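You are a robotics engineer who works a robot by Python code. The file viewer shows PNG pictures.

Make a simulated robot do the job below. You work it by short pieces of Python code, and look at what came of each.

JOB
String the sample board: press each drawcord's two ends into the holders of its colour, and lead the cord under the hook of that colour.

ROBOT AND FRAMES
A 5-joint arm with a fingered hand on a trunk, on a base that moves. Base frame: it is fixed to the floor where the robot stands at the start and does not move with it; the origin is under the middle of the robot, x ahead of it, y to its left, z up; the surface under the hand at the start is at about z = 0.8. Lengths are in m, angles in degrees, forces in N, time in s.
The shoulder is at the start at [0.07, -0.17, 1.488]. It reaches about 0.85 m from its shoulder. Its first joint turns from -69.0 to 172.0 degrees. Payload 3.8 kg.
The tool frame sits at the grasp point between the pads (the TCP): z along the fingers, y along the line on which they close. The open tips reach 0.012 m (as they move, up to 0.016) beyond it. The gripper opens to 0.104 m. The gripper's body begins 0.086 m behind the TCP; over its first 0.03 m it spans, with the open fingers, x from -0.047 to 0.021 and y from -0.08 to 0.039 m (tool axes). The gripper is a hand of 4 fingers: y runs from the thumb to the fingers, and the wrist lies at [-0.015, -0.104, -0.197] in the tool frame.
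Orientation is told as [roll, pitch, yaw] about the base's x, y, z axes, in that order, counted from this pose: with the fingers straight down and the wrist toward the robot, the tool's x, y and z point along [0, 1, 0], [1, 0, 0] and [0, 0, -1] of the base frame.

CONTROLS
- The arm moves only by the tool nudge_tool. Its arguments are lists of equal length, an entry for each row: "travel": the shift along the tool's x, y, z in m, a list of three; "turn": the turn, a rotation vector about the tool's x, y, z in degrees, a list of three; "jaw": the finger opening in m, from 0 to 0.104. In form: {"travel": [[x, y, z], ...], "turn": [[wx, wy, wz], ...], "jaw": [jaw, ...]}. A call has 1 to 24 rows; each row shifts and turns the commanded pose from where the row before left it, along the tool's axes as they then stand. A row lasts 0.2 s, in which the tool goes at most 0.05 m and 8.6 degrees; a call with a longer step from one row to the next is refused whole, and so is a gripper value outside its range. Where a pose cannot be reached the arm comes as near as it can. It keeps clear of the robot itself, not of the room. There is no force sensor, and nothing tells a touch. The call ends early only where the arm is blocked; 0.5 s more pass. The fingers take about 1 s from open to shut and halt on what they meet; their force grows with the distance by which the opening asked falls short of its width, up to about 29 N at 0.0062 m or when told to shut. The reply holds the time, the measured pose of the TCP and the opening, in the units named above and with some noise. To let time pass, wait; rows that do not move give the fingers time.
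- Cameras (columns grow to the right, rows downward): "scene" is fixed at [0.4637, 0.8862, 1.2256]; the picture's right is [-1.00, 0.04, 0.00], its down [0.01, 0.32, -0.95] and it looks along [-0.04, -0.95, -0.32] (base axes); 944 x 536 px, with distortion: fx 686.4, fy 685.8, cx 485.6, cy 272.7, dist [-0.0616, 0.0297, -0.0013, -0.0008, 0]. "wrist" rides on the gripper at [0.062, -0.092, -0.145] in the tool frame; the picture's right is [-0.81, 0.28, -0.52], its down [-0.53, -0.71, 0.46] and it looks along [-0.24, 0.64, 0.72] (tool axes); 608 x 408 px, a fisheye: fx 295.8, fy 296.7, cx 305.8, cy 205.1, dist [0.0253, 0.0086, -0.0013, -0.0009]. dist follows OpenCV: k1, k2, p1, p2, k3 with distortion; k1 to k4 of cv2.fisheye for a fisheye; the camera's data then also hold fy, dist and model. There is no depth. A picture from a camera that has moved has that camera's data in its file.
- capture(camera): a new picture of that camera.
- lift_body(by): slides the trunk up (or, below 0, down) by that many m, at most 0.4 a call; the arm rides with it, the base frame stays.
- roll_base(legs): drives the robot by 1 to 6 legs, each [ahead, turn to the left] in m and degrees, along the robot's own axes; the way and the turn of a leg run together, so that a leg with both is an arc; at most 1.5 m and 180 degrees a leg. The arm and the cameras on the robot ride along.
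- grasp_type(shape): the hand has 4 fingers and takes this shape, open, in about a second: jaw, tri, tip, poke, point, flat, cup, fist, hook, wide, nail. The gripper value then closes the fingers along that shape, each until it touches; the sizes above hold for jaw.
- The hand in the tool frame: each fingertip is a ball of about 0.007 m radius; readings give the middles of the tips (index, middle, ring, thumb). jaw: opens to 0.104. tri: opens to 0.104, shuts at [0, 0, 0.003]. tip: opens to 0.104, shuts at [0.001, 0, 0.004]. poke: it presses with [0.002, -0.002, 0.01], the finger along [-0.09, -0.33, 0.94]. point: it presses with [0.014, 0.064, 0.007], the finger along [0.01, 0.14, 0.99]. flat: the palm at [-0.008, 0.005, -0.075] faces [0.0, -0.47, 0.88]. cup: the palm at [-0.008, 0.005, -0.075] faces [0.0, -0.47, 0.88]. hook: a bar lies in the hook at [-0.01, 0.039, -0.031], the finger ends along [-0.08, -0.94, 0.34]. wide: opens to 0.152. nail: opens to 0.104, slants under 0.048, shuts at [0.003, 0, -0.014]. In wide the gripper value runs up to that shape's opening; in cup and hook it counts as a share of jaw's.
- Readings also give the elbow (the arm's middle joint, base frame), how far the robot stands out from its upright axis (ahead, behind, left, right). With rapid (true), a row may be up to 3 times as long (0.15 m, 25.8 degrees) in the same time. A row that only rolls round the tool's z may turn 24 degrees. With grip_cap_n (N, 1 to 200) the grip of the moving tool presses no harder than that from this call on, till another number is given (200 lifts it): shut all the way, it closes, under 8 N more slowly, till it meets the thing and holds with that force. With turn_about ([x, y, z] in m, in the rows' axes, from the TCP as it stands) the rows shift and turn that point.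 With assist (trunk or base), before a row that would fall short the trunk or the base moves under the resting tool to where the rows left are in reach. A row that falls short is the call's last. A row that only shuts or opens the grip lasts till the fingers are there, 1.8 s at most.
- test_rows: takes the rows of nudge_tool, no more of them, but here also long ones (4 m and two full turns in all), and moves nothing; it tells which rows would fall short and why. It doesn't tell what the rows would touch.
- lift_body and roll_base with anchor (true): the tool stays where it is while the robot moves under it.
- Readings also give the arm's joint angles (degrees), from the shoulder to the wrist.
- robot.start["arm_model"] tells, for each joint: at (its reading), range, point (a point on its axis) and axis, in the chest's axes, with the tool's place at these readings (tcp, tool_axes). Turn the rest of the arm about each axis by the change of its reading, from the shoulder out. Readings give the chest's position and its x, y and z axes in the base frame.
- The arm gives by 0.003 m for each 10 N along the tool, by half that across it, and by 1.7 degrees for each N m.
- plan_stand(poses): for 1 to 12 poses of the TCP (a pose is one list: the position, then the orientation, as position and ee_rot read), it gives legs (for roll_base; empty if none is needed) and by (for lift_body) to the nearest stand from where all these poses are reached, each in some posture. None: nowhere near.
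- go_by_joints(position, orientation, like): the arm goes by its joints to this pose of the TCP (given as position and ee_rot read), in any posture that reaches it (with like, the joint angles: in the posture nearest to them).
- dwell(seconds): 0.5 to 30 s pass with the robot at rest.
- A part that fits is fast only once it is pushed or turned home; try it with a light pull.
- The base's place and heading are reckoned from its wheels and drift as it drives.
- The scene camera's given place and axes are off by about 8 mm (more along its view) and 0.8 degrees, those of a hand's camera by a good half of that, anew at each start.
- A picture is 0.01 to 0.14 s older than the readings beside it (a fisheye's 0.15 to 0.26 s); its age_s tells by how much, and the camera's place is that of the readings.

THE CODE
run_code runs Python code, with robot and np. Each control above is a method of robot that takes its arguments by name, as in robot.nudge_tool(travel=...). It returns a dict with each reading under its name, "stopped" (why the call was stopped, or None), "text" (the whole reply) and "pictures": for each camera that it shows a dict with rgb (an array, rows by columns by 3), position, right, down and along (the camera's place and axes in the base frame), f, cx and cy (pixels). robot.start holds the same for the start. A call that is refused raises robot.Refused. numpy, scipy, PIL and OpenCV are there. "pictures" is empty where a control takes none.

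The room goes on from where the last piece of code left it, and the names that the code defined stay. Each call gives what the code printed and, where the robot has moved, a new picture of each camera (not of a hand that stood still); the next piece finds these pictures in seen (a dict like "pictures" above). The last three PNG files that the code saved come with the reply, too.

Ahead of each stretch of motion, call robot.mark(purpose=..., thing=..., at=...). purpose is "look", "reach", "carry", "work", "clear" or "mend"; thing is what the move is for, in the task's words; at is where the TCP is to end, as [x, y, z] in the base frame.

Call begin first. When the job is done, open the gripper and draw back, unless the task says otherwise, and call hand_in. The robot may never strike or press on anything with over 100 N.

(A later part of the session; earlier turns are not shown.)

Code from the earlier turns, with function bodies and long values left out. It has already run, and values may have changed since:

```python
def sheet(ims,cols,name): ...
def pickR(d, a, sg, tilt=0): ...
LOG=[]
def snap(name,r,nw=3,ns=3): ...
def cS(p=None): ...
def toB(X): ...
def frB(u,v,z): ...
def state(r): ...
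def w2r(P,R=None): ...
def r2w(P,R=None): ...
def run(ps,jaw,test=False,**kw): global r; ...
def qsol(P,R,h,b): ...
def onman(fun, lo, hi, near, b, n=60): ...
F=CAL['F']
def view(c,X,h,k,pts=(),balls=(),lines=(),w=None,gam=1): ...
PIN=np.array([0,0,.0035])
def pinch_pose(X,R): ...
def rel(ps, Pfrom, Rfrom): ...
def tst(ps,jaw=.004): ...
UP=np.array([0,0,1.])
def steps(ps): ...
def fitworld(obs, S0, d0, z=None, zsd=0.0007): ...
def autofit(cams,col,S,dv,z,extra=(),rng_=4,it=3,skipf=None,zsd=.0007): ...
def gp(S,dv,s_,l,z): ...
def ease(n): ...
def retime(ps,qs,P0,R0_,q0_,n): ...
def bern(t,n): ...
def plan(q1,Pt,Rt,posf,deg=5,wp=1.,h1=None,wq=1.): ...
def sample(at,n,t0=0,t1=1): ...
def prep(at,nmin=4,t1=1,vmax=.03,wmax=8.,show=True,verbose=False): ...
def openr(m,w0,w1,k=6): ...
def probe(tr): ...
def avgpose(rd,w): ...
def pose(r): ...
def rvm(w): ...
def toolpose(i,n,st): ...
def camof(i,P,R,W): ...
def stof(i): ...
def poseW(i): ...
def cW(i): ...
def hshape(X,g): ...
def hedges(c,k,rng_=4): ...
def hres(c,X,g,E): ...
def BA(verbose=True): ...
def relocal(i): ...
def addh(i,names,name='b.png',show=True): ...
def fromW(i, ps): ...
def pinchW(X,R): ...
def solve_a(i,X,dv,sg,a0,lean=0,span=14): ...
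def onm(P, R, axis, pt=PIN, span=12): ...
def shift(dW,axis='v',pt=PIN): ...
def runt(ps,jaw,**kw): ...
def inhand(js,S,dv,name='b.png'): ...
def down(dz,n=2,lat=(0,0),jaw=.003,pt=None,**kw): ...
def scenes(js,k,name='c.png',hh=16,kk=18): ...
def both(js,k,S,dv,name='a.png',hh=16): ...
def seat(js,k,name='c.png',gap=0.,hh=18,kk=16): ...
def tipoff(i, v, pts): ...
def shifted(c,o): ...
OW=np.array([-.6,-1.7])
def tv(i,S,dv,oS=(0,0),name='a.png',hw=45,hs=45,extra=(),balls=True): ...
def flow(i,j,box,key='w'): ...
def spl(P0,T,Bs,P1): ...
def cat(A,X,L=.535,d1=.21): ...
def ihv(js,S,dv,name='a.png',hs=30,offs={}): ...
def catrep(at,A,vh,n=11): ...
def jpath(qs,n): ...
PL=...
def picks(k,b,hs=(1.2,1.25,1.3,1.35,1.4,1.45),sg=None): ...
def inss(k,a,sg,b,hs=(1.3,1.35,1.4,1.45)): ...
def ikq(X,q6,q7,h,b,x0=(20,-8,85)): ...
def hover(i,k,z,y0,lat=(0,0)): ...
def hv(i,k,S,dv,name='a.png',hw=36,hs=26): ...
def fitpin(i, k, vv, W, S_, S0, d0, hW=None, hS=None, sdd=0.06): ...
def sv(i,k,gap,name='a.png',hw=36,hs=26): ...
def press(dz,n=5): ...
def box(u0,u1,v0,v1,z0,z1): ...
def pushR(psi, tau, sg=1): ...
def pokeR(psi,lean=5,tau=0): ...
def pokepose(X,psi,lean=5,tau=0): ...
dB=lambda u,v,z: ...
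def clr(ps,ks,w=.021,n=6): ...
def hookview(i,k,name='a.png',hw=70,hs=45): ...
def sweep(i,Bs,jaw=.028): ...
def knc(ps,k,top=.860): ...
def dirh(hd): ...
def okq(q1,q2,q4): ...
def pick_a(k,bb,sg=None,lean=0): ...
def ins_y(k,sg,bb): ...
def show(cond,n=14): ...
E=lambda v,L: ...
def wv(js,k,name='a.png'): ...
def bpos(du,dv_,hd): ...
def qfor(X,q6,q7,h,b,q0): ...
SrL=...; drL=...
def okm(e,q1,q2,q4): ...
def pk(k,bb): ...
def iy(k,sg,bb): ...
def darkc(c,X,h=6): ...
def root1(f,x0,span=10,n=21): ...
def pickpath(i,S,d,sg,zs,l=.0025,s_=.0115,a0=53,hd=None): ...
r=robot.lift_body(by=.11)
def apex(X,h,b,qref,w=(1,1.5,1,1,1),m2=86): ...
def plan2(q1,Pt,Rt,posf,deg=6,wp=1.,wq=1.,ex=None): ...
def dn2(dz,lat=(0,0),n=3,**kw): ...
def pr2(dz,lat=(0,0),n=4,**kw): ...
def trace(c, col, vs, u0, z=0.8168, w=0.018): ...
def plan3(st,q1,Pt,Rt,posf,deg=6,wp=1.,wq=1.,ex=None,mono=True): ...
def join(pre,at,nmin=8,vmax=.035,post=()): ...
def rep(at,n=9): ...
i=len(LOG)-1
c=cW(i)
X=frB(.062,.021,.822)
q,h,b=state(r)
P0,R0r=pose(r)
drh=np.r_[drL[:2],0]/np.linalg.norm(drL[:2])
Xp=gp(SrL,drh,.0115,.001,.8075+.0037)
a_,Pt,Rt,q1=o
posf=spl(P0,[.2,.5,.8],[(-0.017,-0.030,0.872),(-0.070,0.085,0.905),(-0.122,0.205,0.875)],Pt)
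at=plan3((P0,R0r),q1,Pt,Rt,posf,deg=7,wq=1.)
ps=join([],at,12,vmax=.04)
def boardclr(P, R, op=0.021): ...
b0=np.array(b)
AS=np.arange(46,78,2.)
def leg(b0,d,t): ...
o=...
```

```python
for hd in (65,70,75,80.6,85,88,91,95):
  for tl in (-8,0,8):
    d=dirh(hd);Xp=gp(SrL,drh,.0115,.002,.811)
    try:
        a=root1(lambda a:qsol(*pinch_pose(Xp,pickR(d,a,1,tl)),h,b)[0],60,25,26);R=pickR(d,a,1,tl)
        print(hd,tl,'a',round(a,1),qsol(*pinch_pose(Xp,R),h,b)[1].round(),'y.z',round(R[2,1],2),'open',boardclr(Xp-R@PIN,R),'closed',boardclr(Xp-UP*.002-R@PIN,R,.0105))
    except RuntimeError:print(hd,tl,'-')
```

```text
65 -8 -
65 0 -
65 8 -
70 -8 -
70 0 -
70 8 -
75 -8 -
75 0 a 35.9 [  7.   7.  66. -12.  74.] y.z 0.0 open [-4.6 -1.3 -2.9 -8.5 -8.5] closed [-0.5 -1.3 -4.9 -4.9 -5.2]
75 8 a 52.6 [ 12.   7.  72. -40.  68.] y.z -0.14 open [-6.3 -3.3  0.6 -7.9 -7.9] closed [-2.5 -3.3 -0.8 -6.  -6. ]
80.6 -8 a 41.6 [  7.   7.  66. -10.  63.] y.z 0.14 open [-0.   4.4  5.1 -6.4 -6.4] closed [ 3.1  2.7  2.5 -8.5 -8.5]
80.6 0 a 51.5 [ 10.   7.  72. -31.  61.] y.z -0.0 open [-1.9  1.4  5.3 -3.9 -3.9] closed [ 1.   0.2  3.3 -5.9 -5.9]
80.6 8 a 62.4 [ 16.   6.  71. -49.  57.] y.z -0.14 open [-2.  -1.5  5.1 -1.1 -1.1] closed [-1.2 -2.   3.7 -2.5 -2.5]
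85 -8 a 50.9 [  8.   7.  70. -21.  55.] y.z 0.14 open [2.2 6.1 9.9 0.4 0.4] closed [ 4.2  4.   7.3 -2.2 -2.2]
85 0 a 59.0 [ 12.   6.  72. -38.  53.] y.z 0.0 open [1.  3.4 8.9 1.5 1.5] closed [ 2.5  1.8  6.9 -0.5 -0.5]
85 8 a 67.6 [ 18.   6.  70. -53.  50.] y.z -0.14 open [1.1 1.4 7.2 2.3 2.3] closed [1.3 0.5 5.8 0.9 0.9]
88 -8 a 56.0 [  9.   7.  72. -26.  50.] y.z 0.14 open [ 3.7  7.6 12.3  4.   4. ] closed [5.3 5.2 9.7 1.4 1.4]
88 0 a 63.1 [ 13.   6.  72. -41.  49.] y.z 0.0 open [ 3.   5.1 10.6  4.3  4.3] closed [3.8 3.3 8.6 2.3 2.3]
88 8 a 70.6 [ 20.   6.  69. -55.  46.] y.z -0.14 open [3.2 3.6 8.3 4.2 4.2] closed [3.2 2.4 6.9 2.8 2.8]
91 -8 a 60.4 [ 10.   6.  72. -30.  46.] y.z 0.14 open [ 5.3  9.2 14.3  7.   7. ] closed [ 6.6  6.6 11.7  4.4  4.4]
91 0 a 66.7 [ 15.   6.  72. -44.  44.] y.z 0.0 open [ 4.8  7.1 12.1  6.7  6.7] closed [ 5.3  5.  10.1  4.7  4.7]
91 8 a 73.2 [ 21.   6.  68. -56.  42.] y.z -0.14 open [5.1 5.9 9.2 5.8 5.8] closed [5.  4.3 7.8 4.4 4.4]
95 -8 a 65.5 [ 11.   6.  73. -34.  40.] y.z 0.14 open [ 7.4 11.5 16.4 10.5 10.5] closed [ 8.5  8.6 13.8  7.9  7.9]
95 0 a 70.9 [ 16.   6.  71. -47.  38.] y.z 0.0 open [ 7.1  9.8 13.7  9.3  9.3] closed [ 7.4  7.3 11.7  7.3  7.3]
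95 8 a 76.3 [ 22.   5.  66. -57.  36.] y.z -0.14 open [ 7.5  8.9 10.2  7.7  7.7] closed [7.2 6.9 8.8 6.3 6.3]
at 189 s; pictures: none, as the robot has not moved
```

```python
HD,TL=89.5,-2
Xp=gp(SrL,drh,.0115,.001,.8112)
o=onman(lambda a:(*pinch_pose(Xp+UP*.02,pickR(dirh(HD),a,1,TL)),h),45,80,63,b);a_,Pt,Rt,q1=o;print(a_,q1,q)
at=plan3((P0,R0r),q1,Pt,Rt,spl(P0,[.2,.5,.8],[(-0.017,-0.030,0.872),(-0.070,0.085,0.905),(-0.122,0.205,0.875)],Pt),deg=7,wq=1.);rep(at,7)
ps=join([],at,13,vmax=.04);knc(ps,'bL');knc(ps,'rL',top=.83)
robot.mark(purpose='reach',thing='red drawcord, left end',at=[float(x) for x in w2r(Xp)])
runt(ps+ps[-1:],.028)
snap('near rL',r,4,4);i=len(LOG)-1
addh(i,['hrL'],'b.png')
vv=tv(i,SrL,drL,hw=50,hs=36,extra=[[frB(-.105,.2,.815),frB(-.105,.235,.815),frB(-.08,.235,.815)]])
print(trace(cS(LOG[i]['s']),'b',[.07,.05,.03,.013,.003],0.0,w=.012),trace(cS(LOG[i]['s']),'b',[-.022,-.035,-.05],0.0,w=.012))
```

```text
63.65189518900751 [ 12.4762   6.4976  77.0417 -43.905   46.8748] [ 15.6  30.2  67.2 -71.   66.3]
0.0 [-0.007 -0.035  0.829] [ 16.  30.  67. -71.  66.] idx [ 0.011 -0.044  0.823] thumb [-0.026 -0.026  0.826] cam [-0.052  0.055  0.981]
0.17 [-0.014 -0.035  0.866] [ 11.  33.  80. -75.  62.] idx [ 0.005 -0.041  0.861] thumb [-0.034 -0.028  0.862] cam [-0.079  0.056  1.011]
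0.33 [-0.036  0.01   0.894] [  9.  31.  90. -76.  58.] idx [-0.015  0.006  0.89 ] thumb [-0.057  0.013  0.889] cam [-0.119  0.083  1.039]
0.5 [-0.07   0.085  0.904] [  9.  24.  95. -73.  54.] idx [-0.049  0.085  0.901] thumb [-0.091  0.086  0.9  ] cam [-0.163  0.127  1.055]
0.67 [-0.103  0.16   0.896] [ 10.  16.  94. -66.  51.] idx [-0.082  0.162  0.892] thumb [-0.124  0.16   0.892] cam [-0.198  0.17   1.052]
0.83 [-0.125  0.213  0.869] [ 11.  10.  87. -56.  49.] idx [-0.104  0.217  0.865] thumb [-0.146  0.212  0.865] cam [-0.218  0.202  1.026]
1.0 [-0.133  0.242  0.834] [ 12.   6.  77. -44.  47.] idx [-0.112  0.247  0.831] thumb [-0.154  0.24   0.83 ] cam [-0.228  0.218  0.988]
rows 13 (np.float64(0.0371), np.float64(5.46)) [  9.   6.  70. -76.  47.] [ 14.  33.  96. -44.  65.]
max u [ 0.035  0.042  0.024 -0.04   0.026  0.013 -0.021 -0.057 -0.096  0.011] 
min z [0.919 0.864 0.832 0.83  0.849 0.881 0.894 0.988 1.    0.84 ]
bL [197. 203. 200. 177. 148. 119.  94.  78.  71.  69.  73.  79.  82.]
rL [201. 208. 203. 179. 151. 124.  97.  70.  50.  42.  34.  27.  26.]
t 192.0 stopped None P [0.423  0.2216 0.8335] B [-0.132   0.2419  0.8335] e [26.3, -2.1, -0.4] w 0.0283 q [ 12.5   6.5  76.8 -43.6  46.8] h 1.3551
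["joints allow a turn about the tool's z of: [0.0, 0.0]"]
  err mm [ 1.  -0.1 -0.8] deg [-0.03 -0.05  0.11]
101 n [0. 0. 0. 0. 0. 0.] {'hrL': 0}
[(0.0038, 0.07), (0.003, 0.05), (0.0028, 0.03), (0.003, 0.013), (0.004, 0.003)] [(0.0086, -0.022), (0.0108, -0.035), (0.003, -0.05)]
at 192 s; pictures: scene, wrist, b.png, a.png
```

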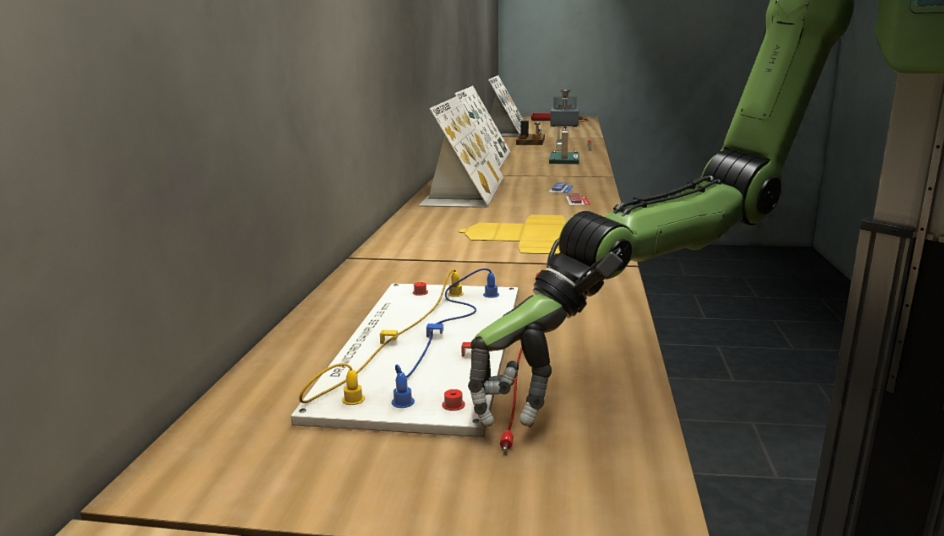

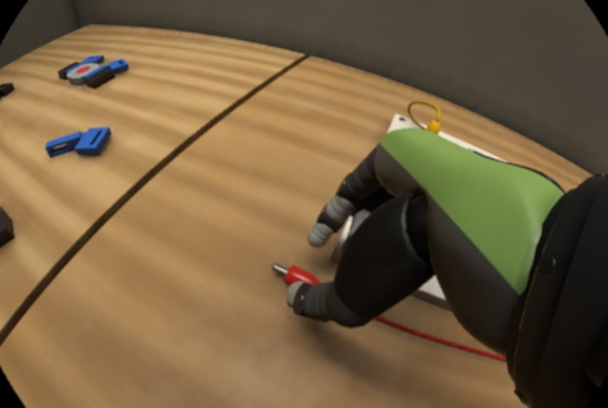

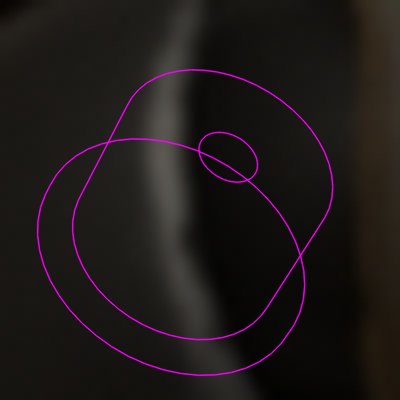

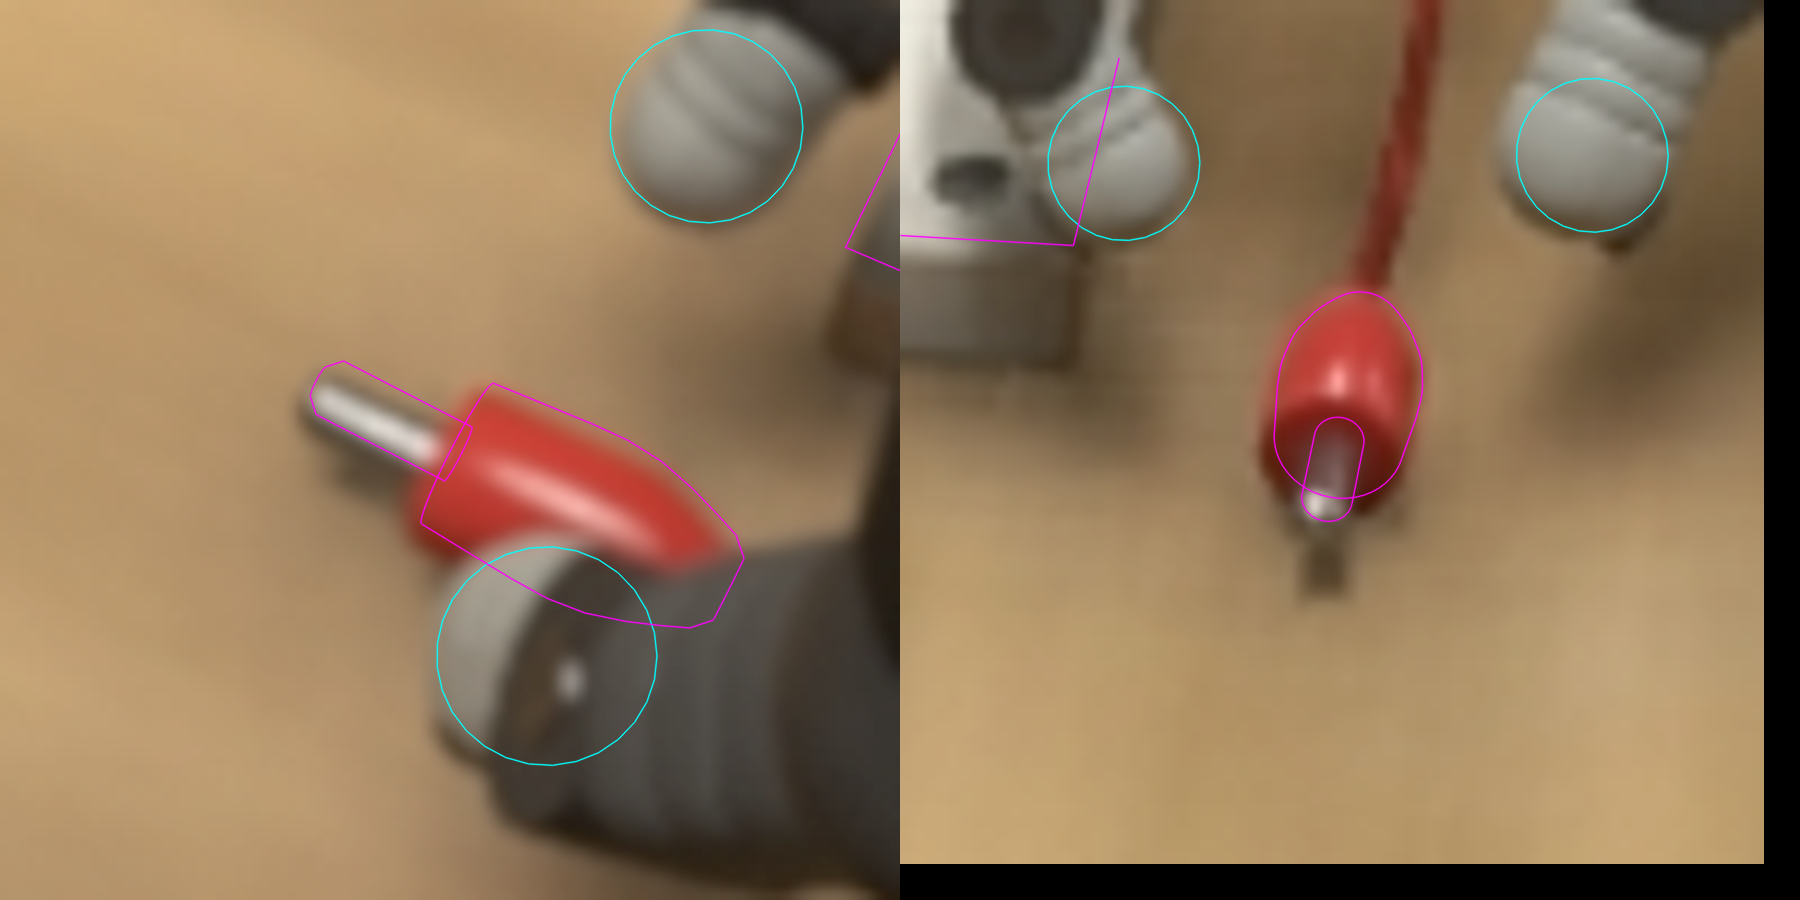

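```python
oS=tipoff(i,vv[1],[(1113-900,160),(1578-900,152)]);print(oS)
cams=[shifted(cW(i),OW),shifted(cS(LOG[i]['s']),oS)]
E0_=np.array([vv[0].inv(*p) for p in [(480,388),(540,412),(600,440),(660,478),(705,525),(412,535),(440,556),(425,480),(455,420)]])
E1_=np.array([vv[1].inv(p[0]-900,p[1]) for p in [(1262,440),(1272,380),(1300,320),(1350,288),(1400,315),(1420,380),(1412,460),(1385,503),(1280,497)]])
Sf,df=fitworld([(cams[0],'edge',E0_),(cams[1],'edge',E1_),(cams[0],'tip',vv[0].inv(305,400)),(cams[0],'sh',vv[0].inv(443,463)),(cams[1],'tip',vv[1].inv(1322-900,503))],SrL,drL,.8075,.002)
vv=tv(i,Sf,df,oS,hw=50,hs=36)
def pickpath(i,S,d,sg,zs,l=.0025,s_=.0115,a0=53,hd=None,tl=0):
    q,h,b=state(r);Pv,Rv=w2r(*poseW(i));e0=qsol(Pv,Rv,h,b)[0];dp=np.r_[d[:2],0]/np.linalg.norm(d[:2]);dh=dp if hd is None else dirh(hd);out=[];zc=(S-d*s_)[2]
    for z in zs:
        fun=lambda a:pinch_pose(gp(S,dp,s_,l,zc+z),pickR(dh,a,sg,tl))
        a=root1(lambda a:qsol(*fun(a),h,b)[0]-e0,a0);out.append(fun(a));print(round(a,1),qsol(*fun(a),h,b)[1].round(),end=' ')
    print();return rel(out,Pv,Rv)
ps=pickpath(i,Sf,df,1,[.016,.008,.0035,.0035],l=0.,a0=63,hd=HD,tl=TL);print(steps(ps),tst(ps),boardclr(*r2w(*ps[-1])),toB(r2w(ps[-1][0])))
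```

```text
[-1.0058 -0.2257]
S [-0.133   0.2555  0.8077] mid z 0.8073 heading 80.8 pitch 1.8 cost 16.2
63.3 [ 13.   6.  75. -42.  47.] 63.2 [ 13.   6.  73. -40.  47.] 63.2 [ 13.   6.  72. -39.  47.] 63.2 [ 13.   6.  72. -39.  47.] 
(np.float64(0.008), np.float64(0.36)) every row is in reach [ 4.4  6.8 11.7  5.3  5.3] [-0.1329  0.2425  0.8139]
at 192 s; pictures: scene, wrist, a.png
```

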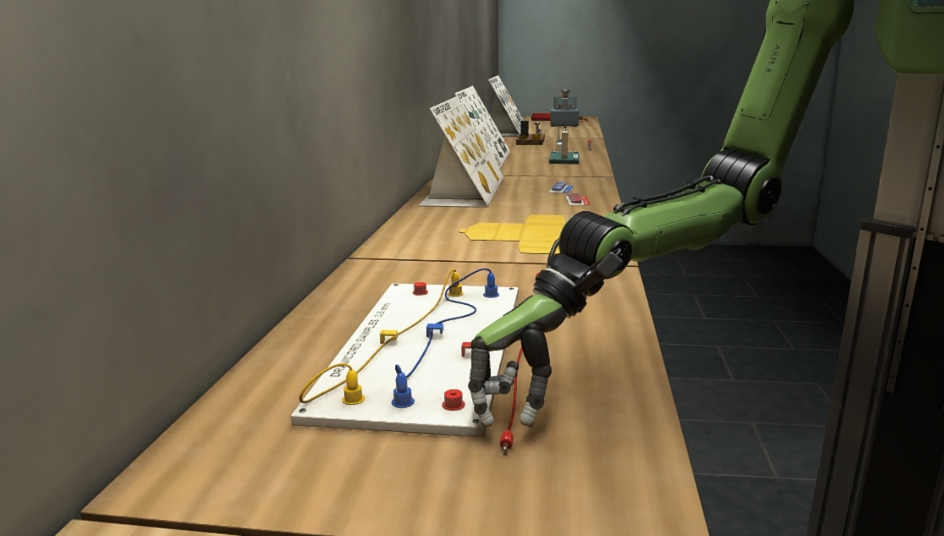

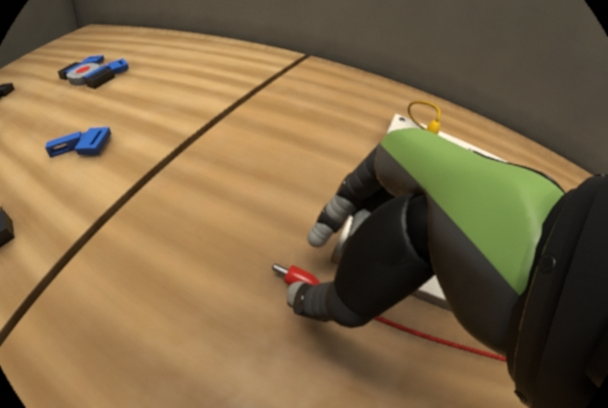

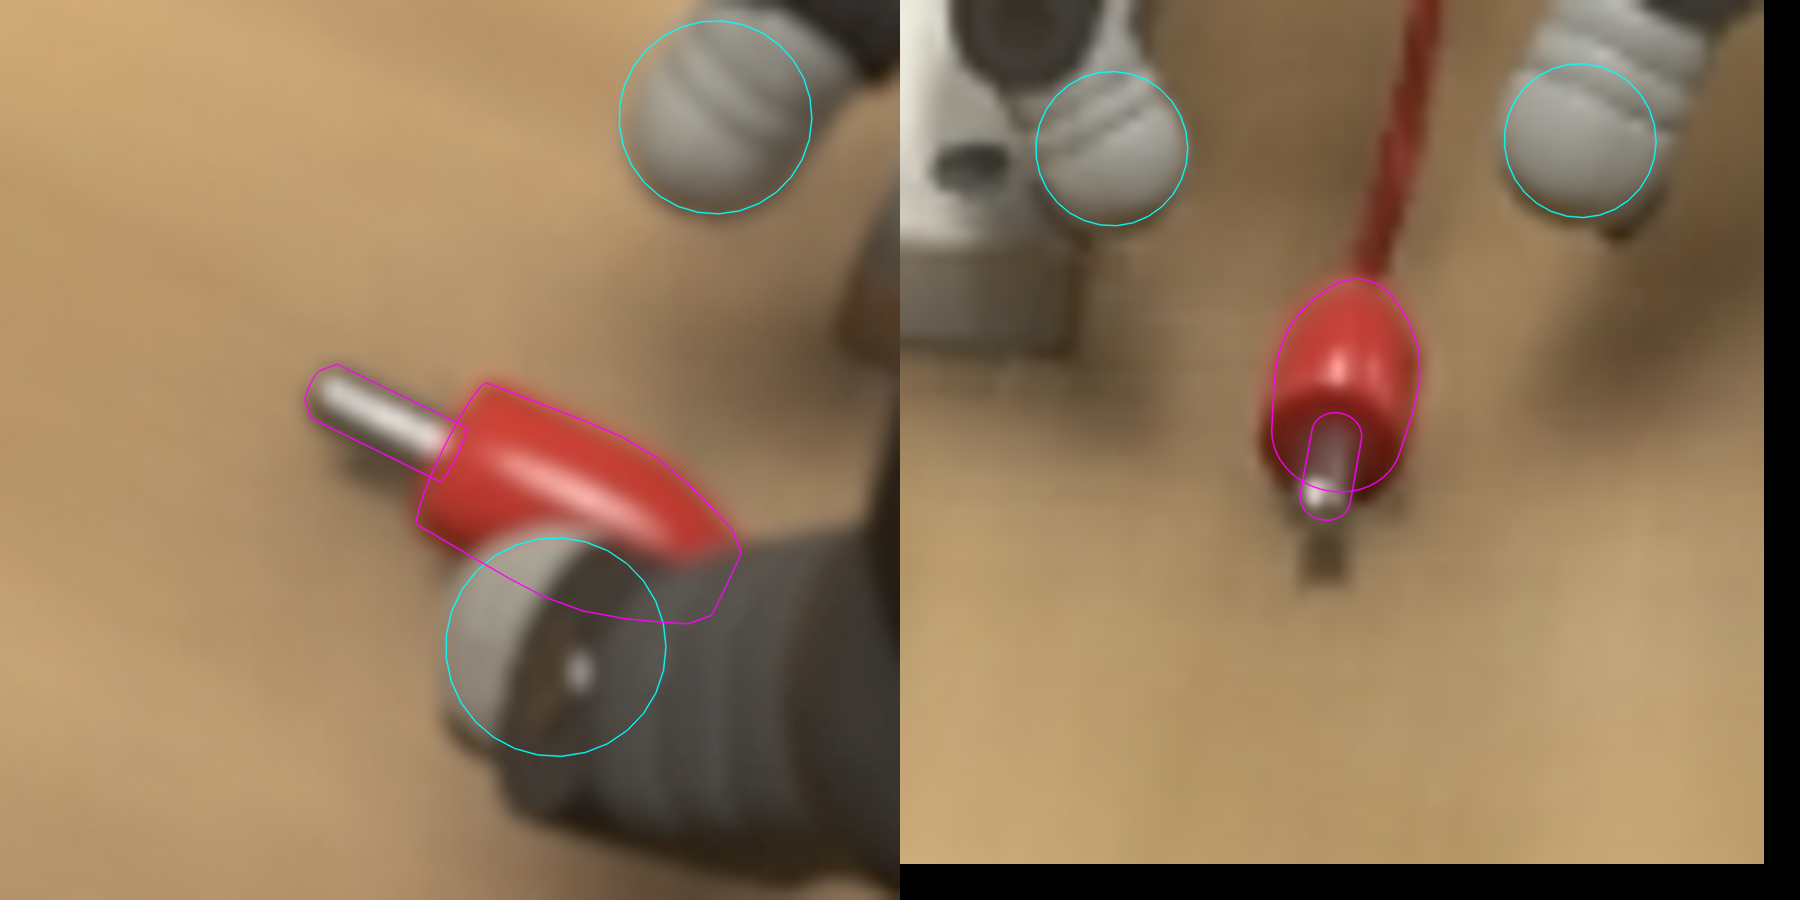

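```python
runt(ps,.028)
snap('at rL',r,3,3);i=len(LOG)-1
P,R=poseW(i);print('pinch over axis',(P+R@PIN-(Sf-df*.0115))*1e3)
v1=tv(i,Sf,df,oS,hw=50,hs=36,name='b.png')
P0,R0r=pose(r)
if abs((P+R@PIN-(Sf-df*.0115))[2]-.0035)<.002:
    run([(P0,R0r)],0.,grip_cap_n=3)
    snap('light rL',r,3,3);i=len(LOG)-1
    vv=tv(i,Sf,df,oS,hw=50,hs=36);print(r['fingertips'])
```

```text
t 192.8 stopped None P [0.4213 0.2214 0.8137] B [-0.1336  0.2415  0.8137] e [26.6, -1.6, -0.6] w 0.0283 q [ 12.9   6.2  72.3 -39.7  47.1] h 1.3551
["joints allow a turn about the tool's z of: [0.0, 0.0]"]
  err mm [-0.9 -0.9 -0.3] deg [-0.2   0.37 -0.14]
pinch over axis [-0.9109 -0.8755  3.2313]
t 194.3 stopped None P [0.4214 0.2219 0.8142] B [-0.1336  0.242   0.8142] e [26.6, -1.7, -0.6] w 0.008 q [ 12.9   6.2  72.4 -39.8  47.1] h 1.3551
["joints allow a turn about the tool's z of: [0.0, 0.0]"]
  err mm [0.1 0.5 0.5] deg [-0.   -0.05 -0.  ]
[[0.0006, 0.0101, 0.0041], [-0.0078, -0.0045, -0.0514], [-0.0242, -0.0073, -0.0593], [-0.0001, -0.0132, 0.003]]
at 194 s; pictures: scene, wrist, b.png, a.png
```

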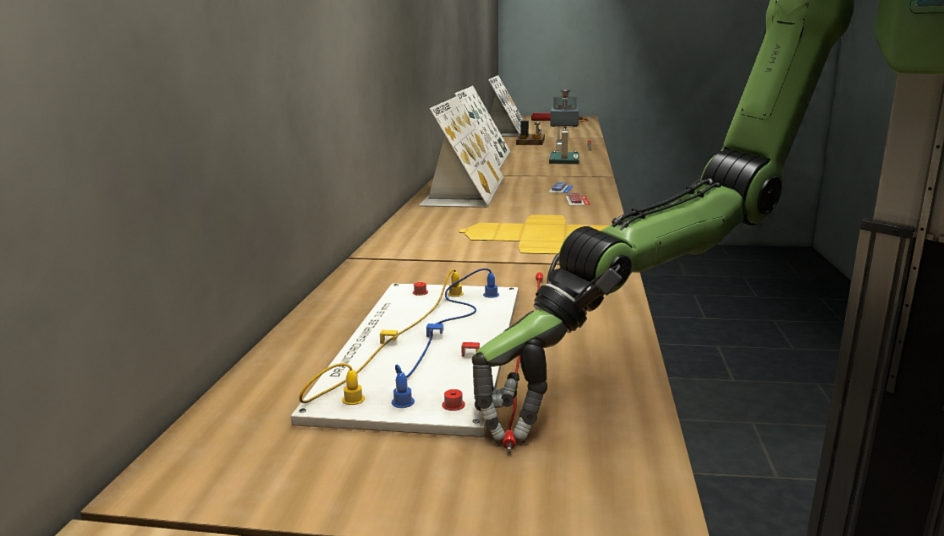

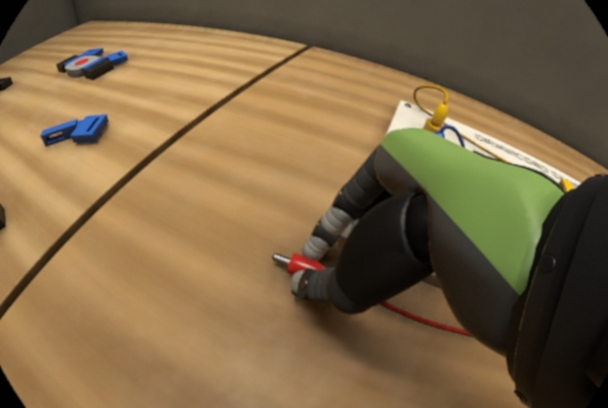

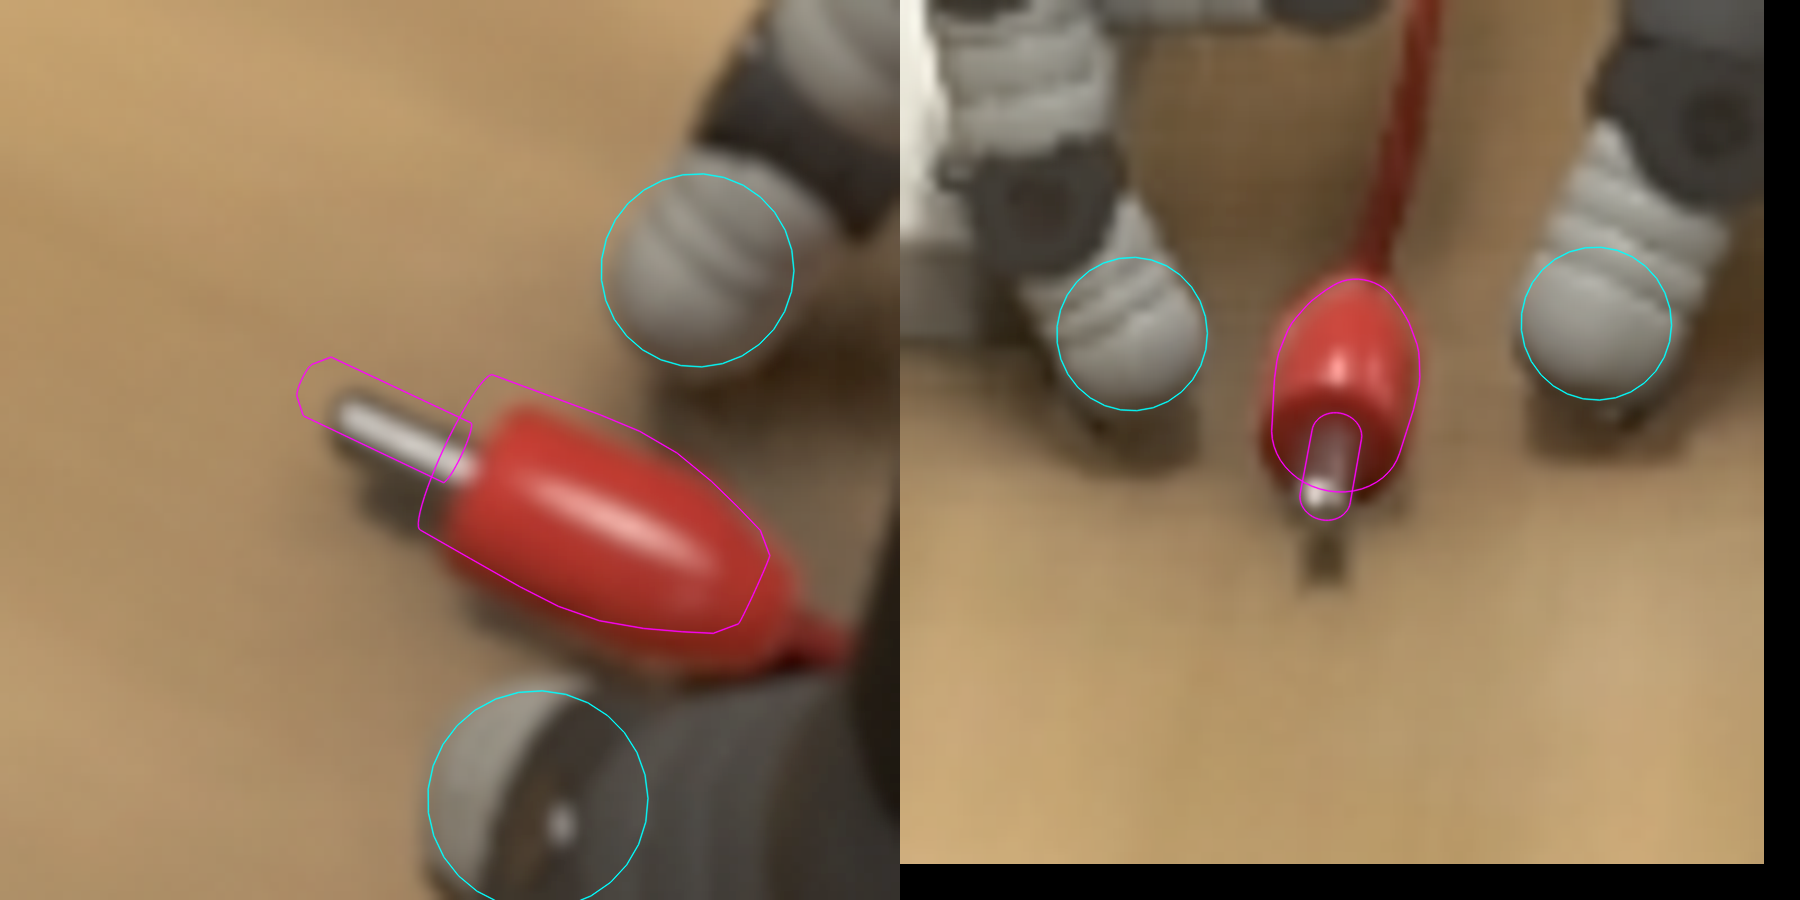

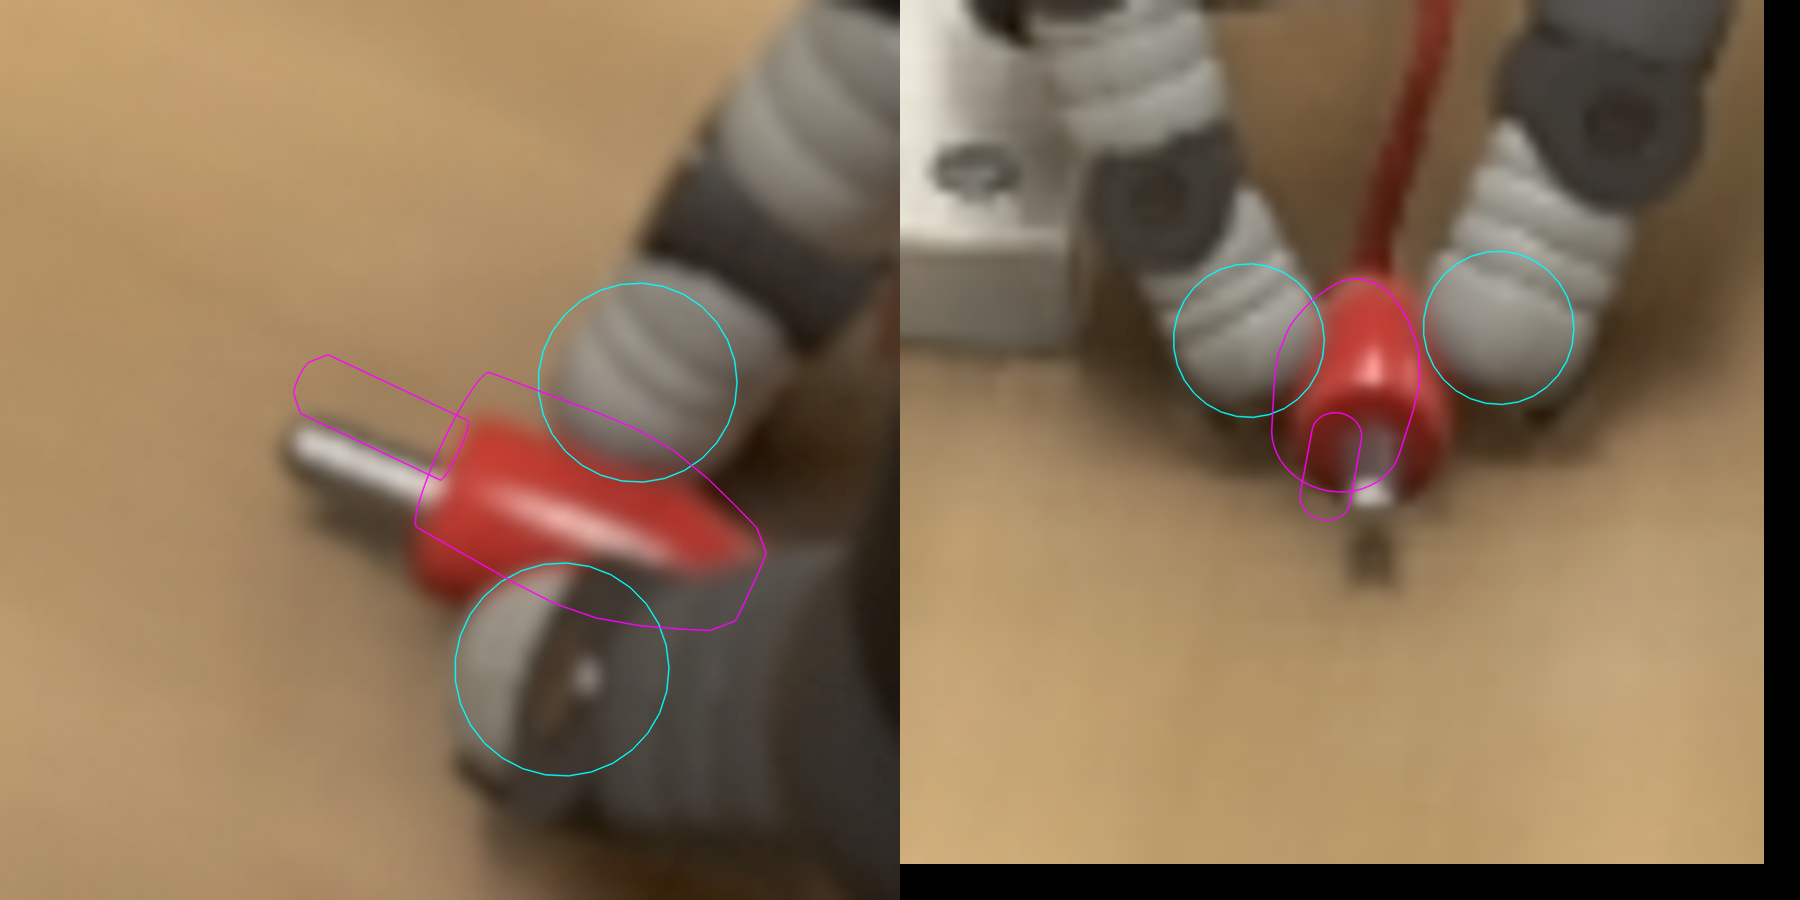

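```python
ps=shift([-UP*.0023,-UP*.0047,-UP*.0047],axis=np.array(pose(r)[1][:,1]),pt=PIN);runt(ps,0.)
snap('seat rL',r,2,2);print(r['fingertips'])
robot.mark(purpose='carry',thing='red drawcord, left end',at=[float(x) for x in w2r(F['hrL']+UP*.035)])
ps=shift([UP*.003,UP*.007,UP*.013,UP*.021,UP*.029,UP*.033,UP*.033],axis=np.array(pose(r)[1][:,1]),pt=PIN);runt(ps,0.,grip_cap_n=6)
snap('lift rL',r,4,4);i=len(LOG)-1;print(r['fingertips'])
a=np.radians(63);dg=np.array([np.sin(a),0,np.cos(a)]);Sg=PIN+dg*.0125+np.array([-np.cos(a),0,np.sin(a)])*.003+[0,-.002,0]
P,R=poseW(i);vv=tv(i,P+R@Sg,R@dg,oS,hw=45,hs=36)
```

```text
turns [0.  0.1 0.1]
t 195.3 stopped None P [0.4213 0.2221 0.8129] B [-0.1338  0.2421  0.8129] e [26.9, -1.9, -0.7] w 0.009 q [ 13.    6.1  71.7 -38.9  47.1] h 1.355
["joints allow a turn about the tool's z of: [0.0, 0.0]"]
  err mm [-0.2  0.2  3.4] deg [ 0.2  -0.2  -0.04]
[[0.0006, 0.0101, 0.0041], [-0.0091, -0.0045, -0.053], [-0.0247, -0.0056, -0.0598], [0.0015, -0.0146, 0.0031]]
turns [-0.  -0.1 -0.2 -0.3 -0.4 -0.5 -0.5]
t 196.9 stopped None P [0.4209 0.2216 0.8427] B [-0.1341  0.2415  0.8427] e [26.5, -1.8, -0.9] w 0.0083 q [ 12.1   6.6  79.2 -45.7  47.4] h 1.3558
["joints allow a turn about the tool's z of: [0.0, 0.0]"]
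  err mm [-0.4 -0.6 -3.2] deg [ 0.13  0.05 -0.15]
[[0.0006, 0.0101, 0.0041], [-0.0084, -0.0022, -0.0589], [-0.0251, -0.0035, -0.066], [0.0008, -0.0136, 0.0022]]
at 197 s; pictures: scene, wrist, a.png
```

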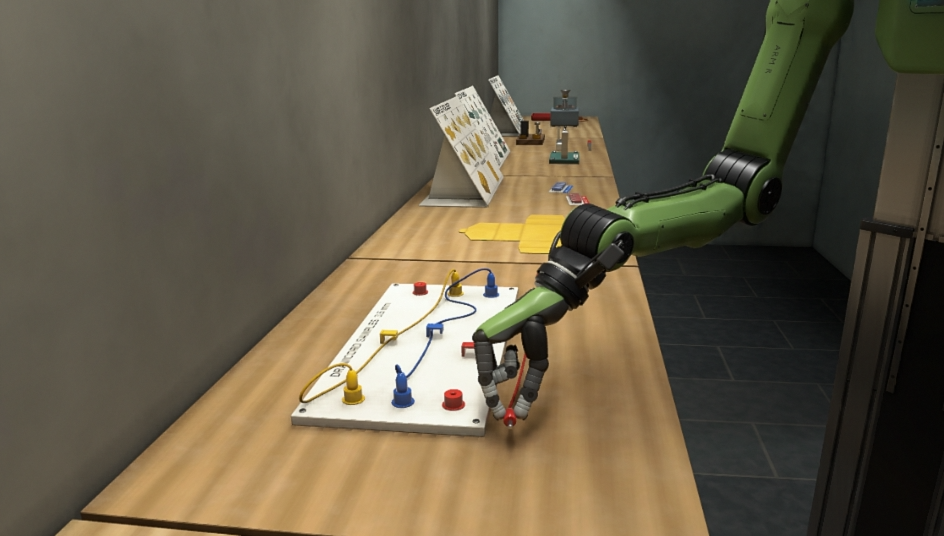

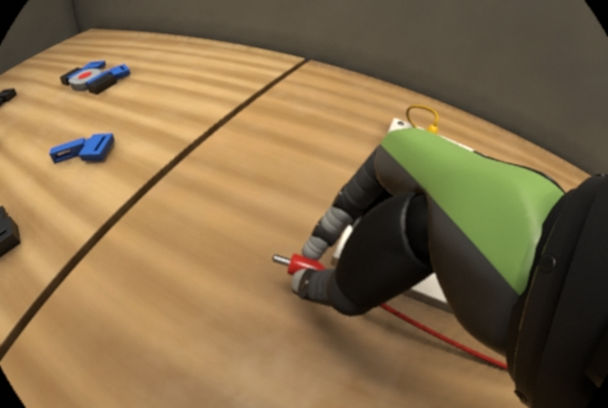

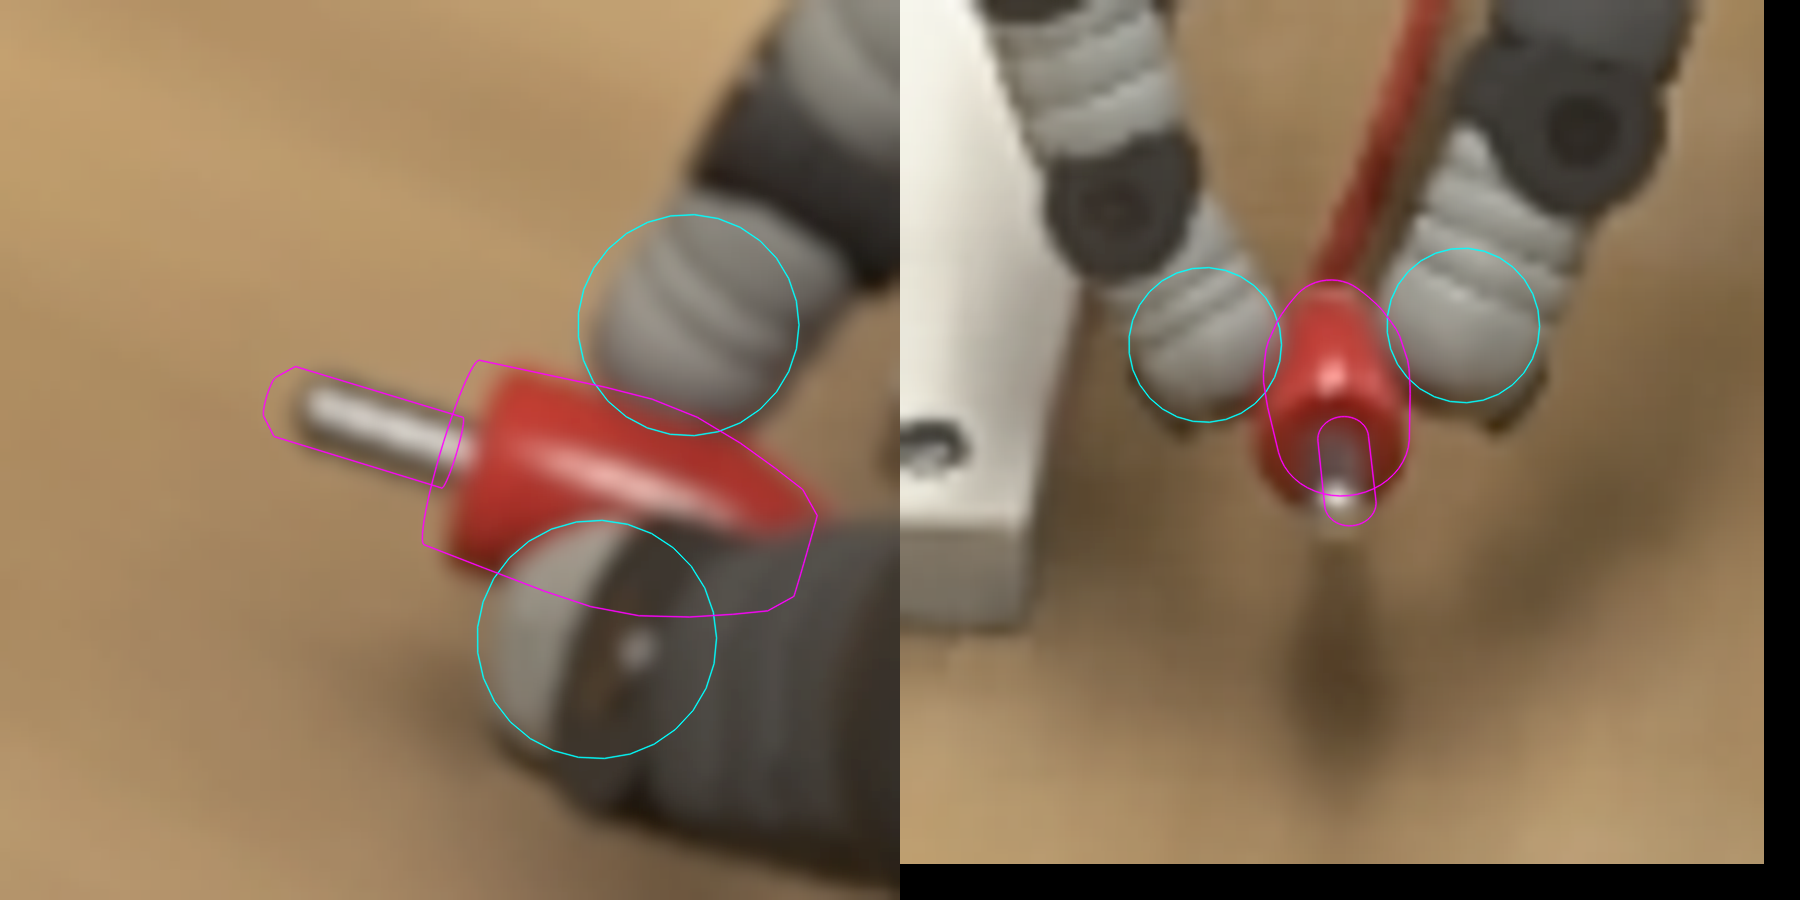

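```python
cams=[shifted(cW(i),OW),shifted(cS(LOG[i]['s']),oS)]
E0_=np.array([vv[0].inv(*p) for p in [(510,366),(570,380),(760,445),(800,478),(448,562),(480,577),(465,480),(485,410)]])
E1_=np.array([vv[1].inv(p[0]-900,p[1]) for p in [(1254,440),(1270,490),(1330,283),(1408,440),(1390,492),(1265,390)]])
S_,d_=fitworld([(cams[0],'edge',E0_),(cams[1],'edge',E1_),(cams[0],'tip',vv[0].inv(293,400)),(cams[0],'sh',vv[0].inv(470,460)),(cams[1],'tip',vv[1].inv(1336-900,497))],P+R@Sg,R@dg)
Sg,dg=R.T@(S_-P),R.T@d_;t=(PIN-Sg)@dg;print(Sg,dg,'s',-t*1e3,'off',(Sg+dg*t-PIN)*1e3)
q,h,b=state(r);P0,R0r=pose(r)
y,Pt,Rt,q1=hover(i,'rL',.010,-10);print(y,q1,q)
at=plan3((P0,R0r),q1,Pt,Rt,spl(P0,[.35,.72],[(-0.120,0.222,0.880),(-0.085,0.198,0.888)],Pt),deg=5,wq=1.)
for t in np.linspace(0,1,9):
    P,R,qq=at(t);Pw,Rw=r2w(P,R);print(round(t,2),toB(Pw).round(3),qq.round(),'tip',toB(Pw+Rw@(Sg+dg*.012)).round(3),'tail',toB(Pw+Rw@(Sg-dg*.022)).round(3),'cam',toB(Pw+Rw@[.062,-.092,-.145]).round(3))
ps=join([],at,12,vmax=.03);knc(ps,'bL')
```

```text
S [-0.1372  0.2539  0.8355] mid z 0.8352 heading 89.3 pitch 1.6 cost 24.4
[ 0.0082 -0.0015  0.012 ] [ 0.9065 -0.0009  0.4222] s 11.052394844450507 off [-1.8044 -1.4875  3.8703]
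-7.546022442977731 [  6.5363   9.2676  75.9388 -12.5067 -64.5138] [ 12.1   6.6  79.2 -45.7  47.4]
0.0 [-0.134  0.242  0.843] [ 12.   7.  79. -46.  47.] tip [-0.139  0.266  0.836] tail [-0.134  0.232  0.835] cam [-0.229  0.218  0.997]
0.12 [-0.131  0.235  0.858] [ 10.   7.  83. -41.  34.] tip [-0.139  0.258  0.848] tail [-0.128  0.226  0.851] cam [-0.25   0.204  0.993]
0.25 [-0.126  0.228  0.871] [  8.   8.  86. -37.  20.] tip [-0.135  0.248  0.858] tail [-0.12   0.219  0.866] cam [-0.264  0.189  0.984]
0.38 [-0.118  0.22   0.882] [  6.   9.  88. -33.   5.] tip [-0.125  0.237  0.864] tail [-0.11   0.211  0.879] cam [-0.27   0.173  0.971]
0.5 [-0.106  0.211  0.889] [  5.   9.  88. -29.  -9.] tip [-0.112  0.225  0.868] tail [-0.097  0.203  0.889] cam [-0.268  0.156  0.953]
0.62 [-0.094  0.203  0.89 ] [  5.  10.  87. -25. -23.] tip [-0.097  0.213  0.867] tail [-0.084  0.197  0.894] cam [-0.259  0.138  0.934]
0.75 [-0.083  0.197  0.886] [  5.  10.  85. -21. -37.] tip [-0.083  0.203  0.861] tail [-0.074  0.192  0.892] cam [-0.247  0.122  0.912]
0.88 [-0.075  0.193  0.877] [  6.  10.  81. -17. -51.] tip [-0.071  0.195  0.852] tail [-0.066  0.19   0.885] cam [-0.235  0.107  0.89 ]
1.0 [-0.069  0.191  0.864] [  7.   9.  76. -13. -65.] tip [-0.062  0.19   0.84 ] tail [-0.062  0.19   0.874] cam [-0.224  0.095  0.869]
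rows 18 (np.float64(0.008), np.float64(7.68)) [  5.   7.  76. -45. -65.] [ 12.  10.  89. -13.  45.]
max u [-0.098 -0.084 -0.068 -0.066 -0.083 -0.088 -0.117 -0.224 -0.228 -0.071] 
min z [0.892 0.873 0.844 0.84  0.86  0.893 0.905 0.869 0.961 0.851]
bL [82. 81. 80. 82. 84. 87. 91. 94. 93. 89. 84. 78. 71. 64. 59. 55. 53. 52.]
at 197 s; pictures: scene, wrist
```

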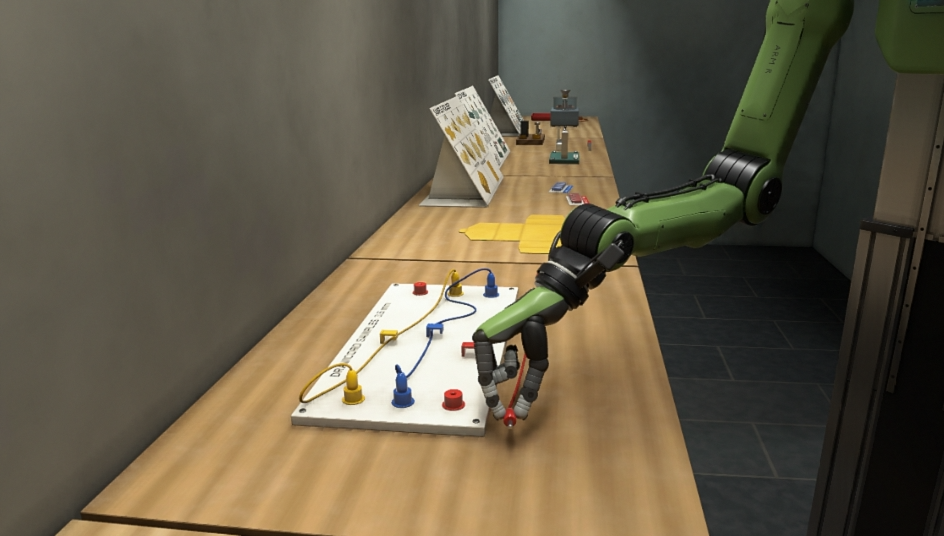

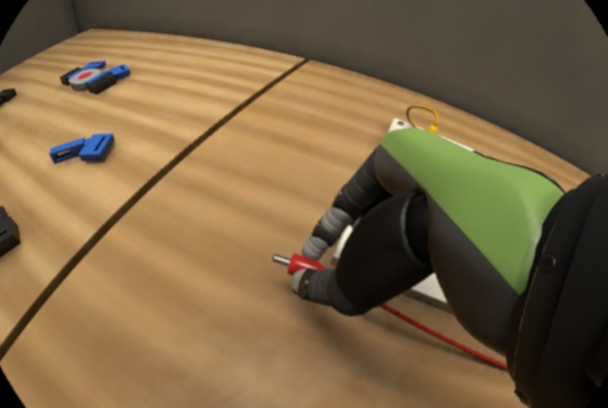

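```python
runt(ps+ps[-1:],0.)
snap('hover rL',r,4,4);i=len(LOG)-1
vv=hv(i,'rL',Sg,dg);print(r['fingertips'])
```

```text
t 201.2 stopped None P [0.4772 0.1616 0.8634] B [-0.0688  0.1916  0.8634] e [-65.1, 0.2, 82.4] w 0.0084 q [  6.7   9.2  75.8 -12.7 -64.8] h 1.3558
["joints allow a turn about the tool's z of: [0.0, 0.0]"]
  err mm [ 0.7  0.1 -0.8] deg [-0.26  0.02  0.04]
tip-hole (u,v,z) mm [0.7 0.1 9.2] tilt deg [ 0.  -0.3]
[[0.0006, 0.0101, 0.0041], [-0.0084, -0.0022, -0.0589], [-0.0251, -0.0035, -0.066], [0.0008, -0.0136, 0.0022]]
at 201 s; pictures: scene, wrist, a.png
```

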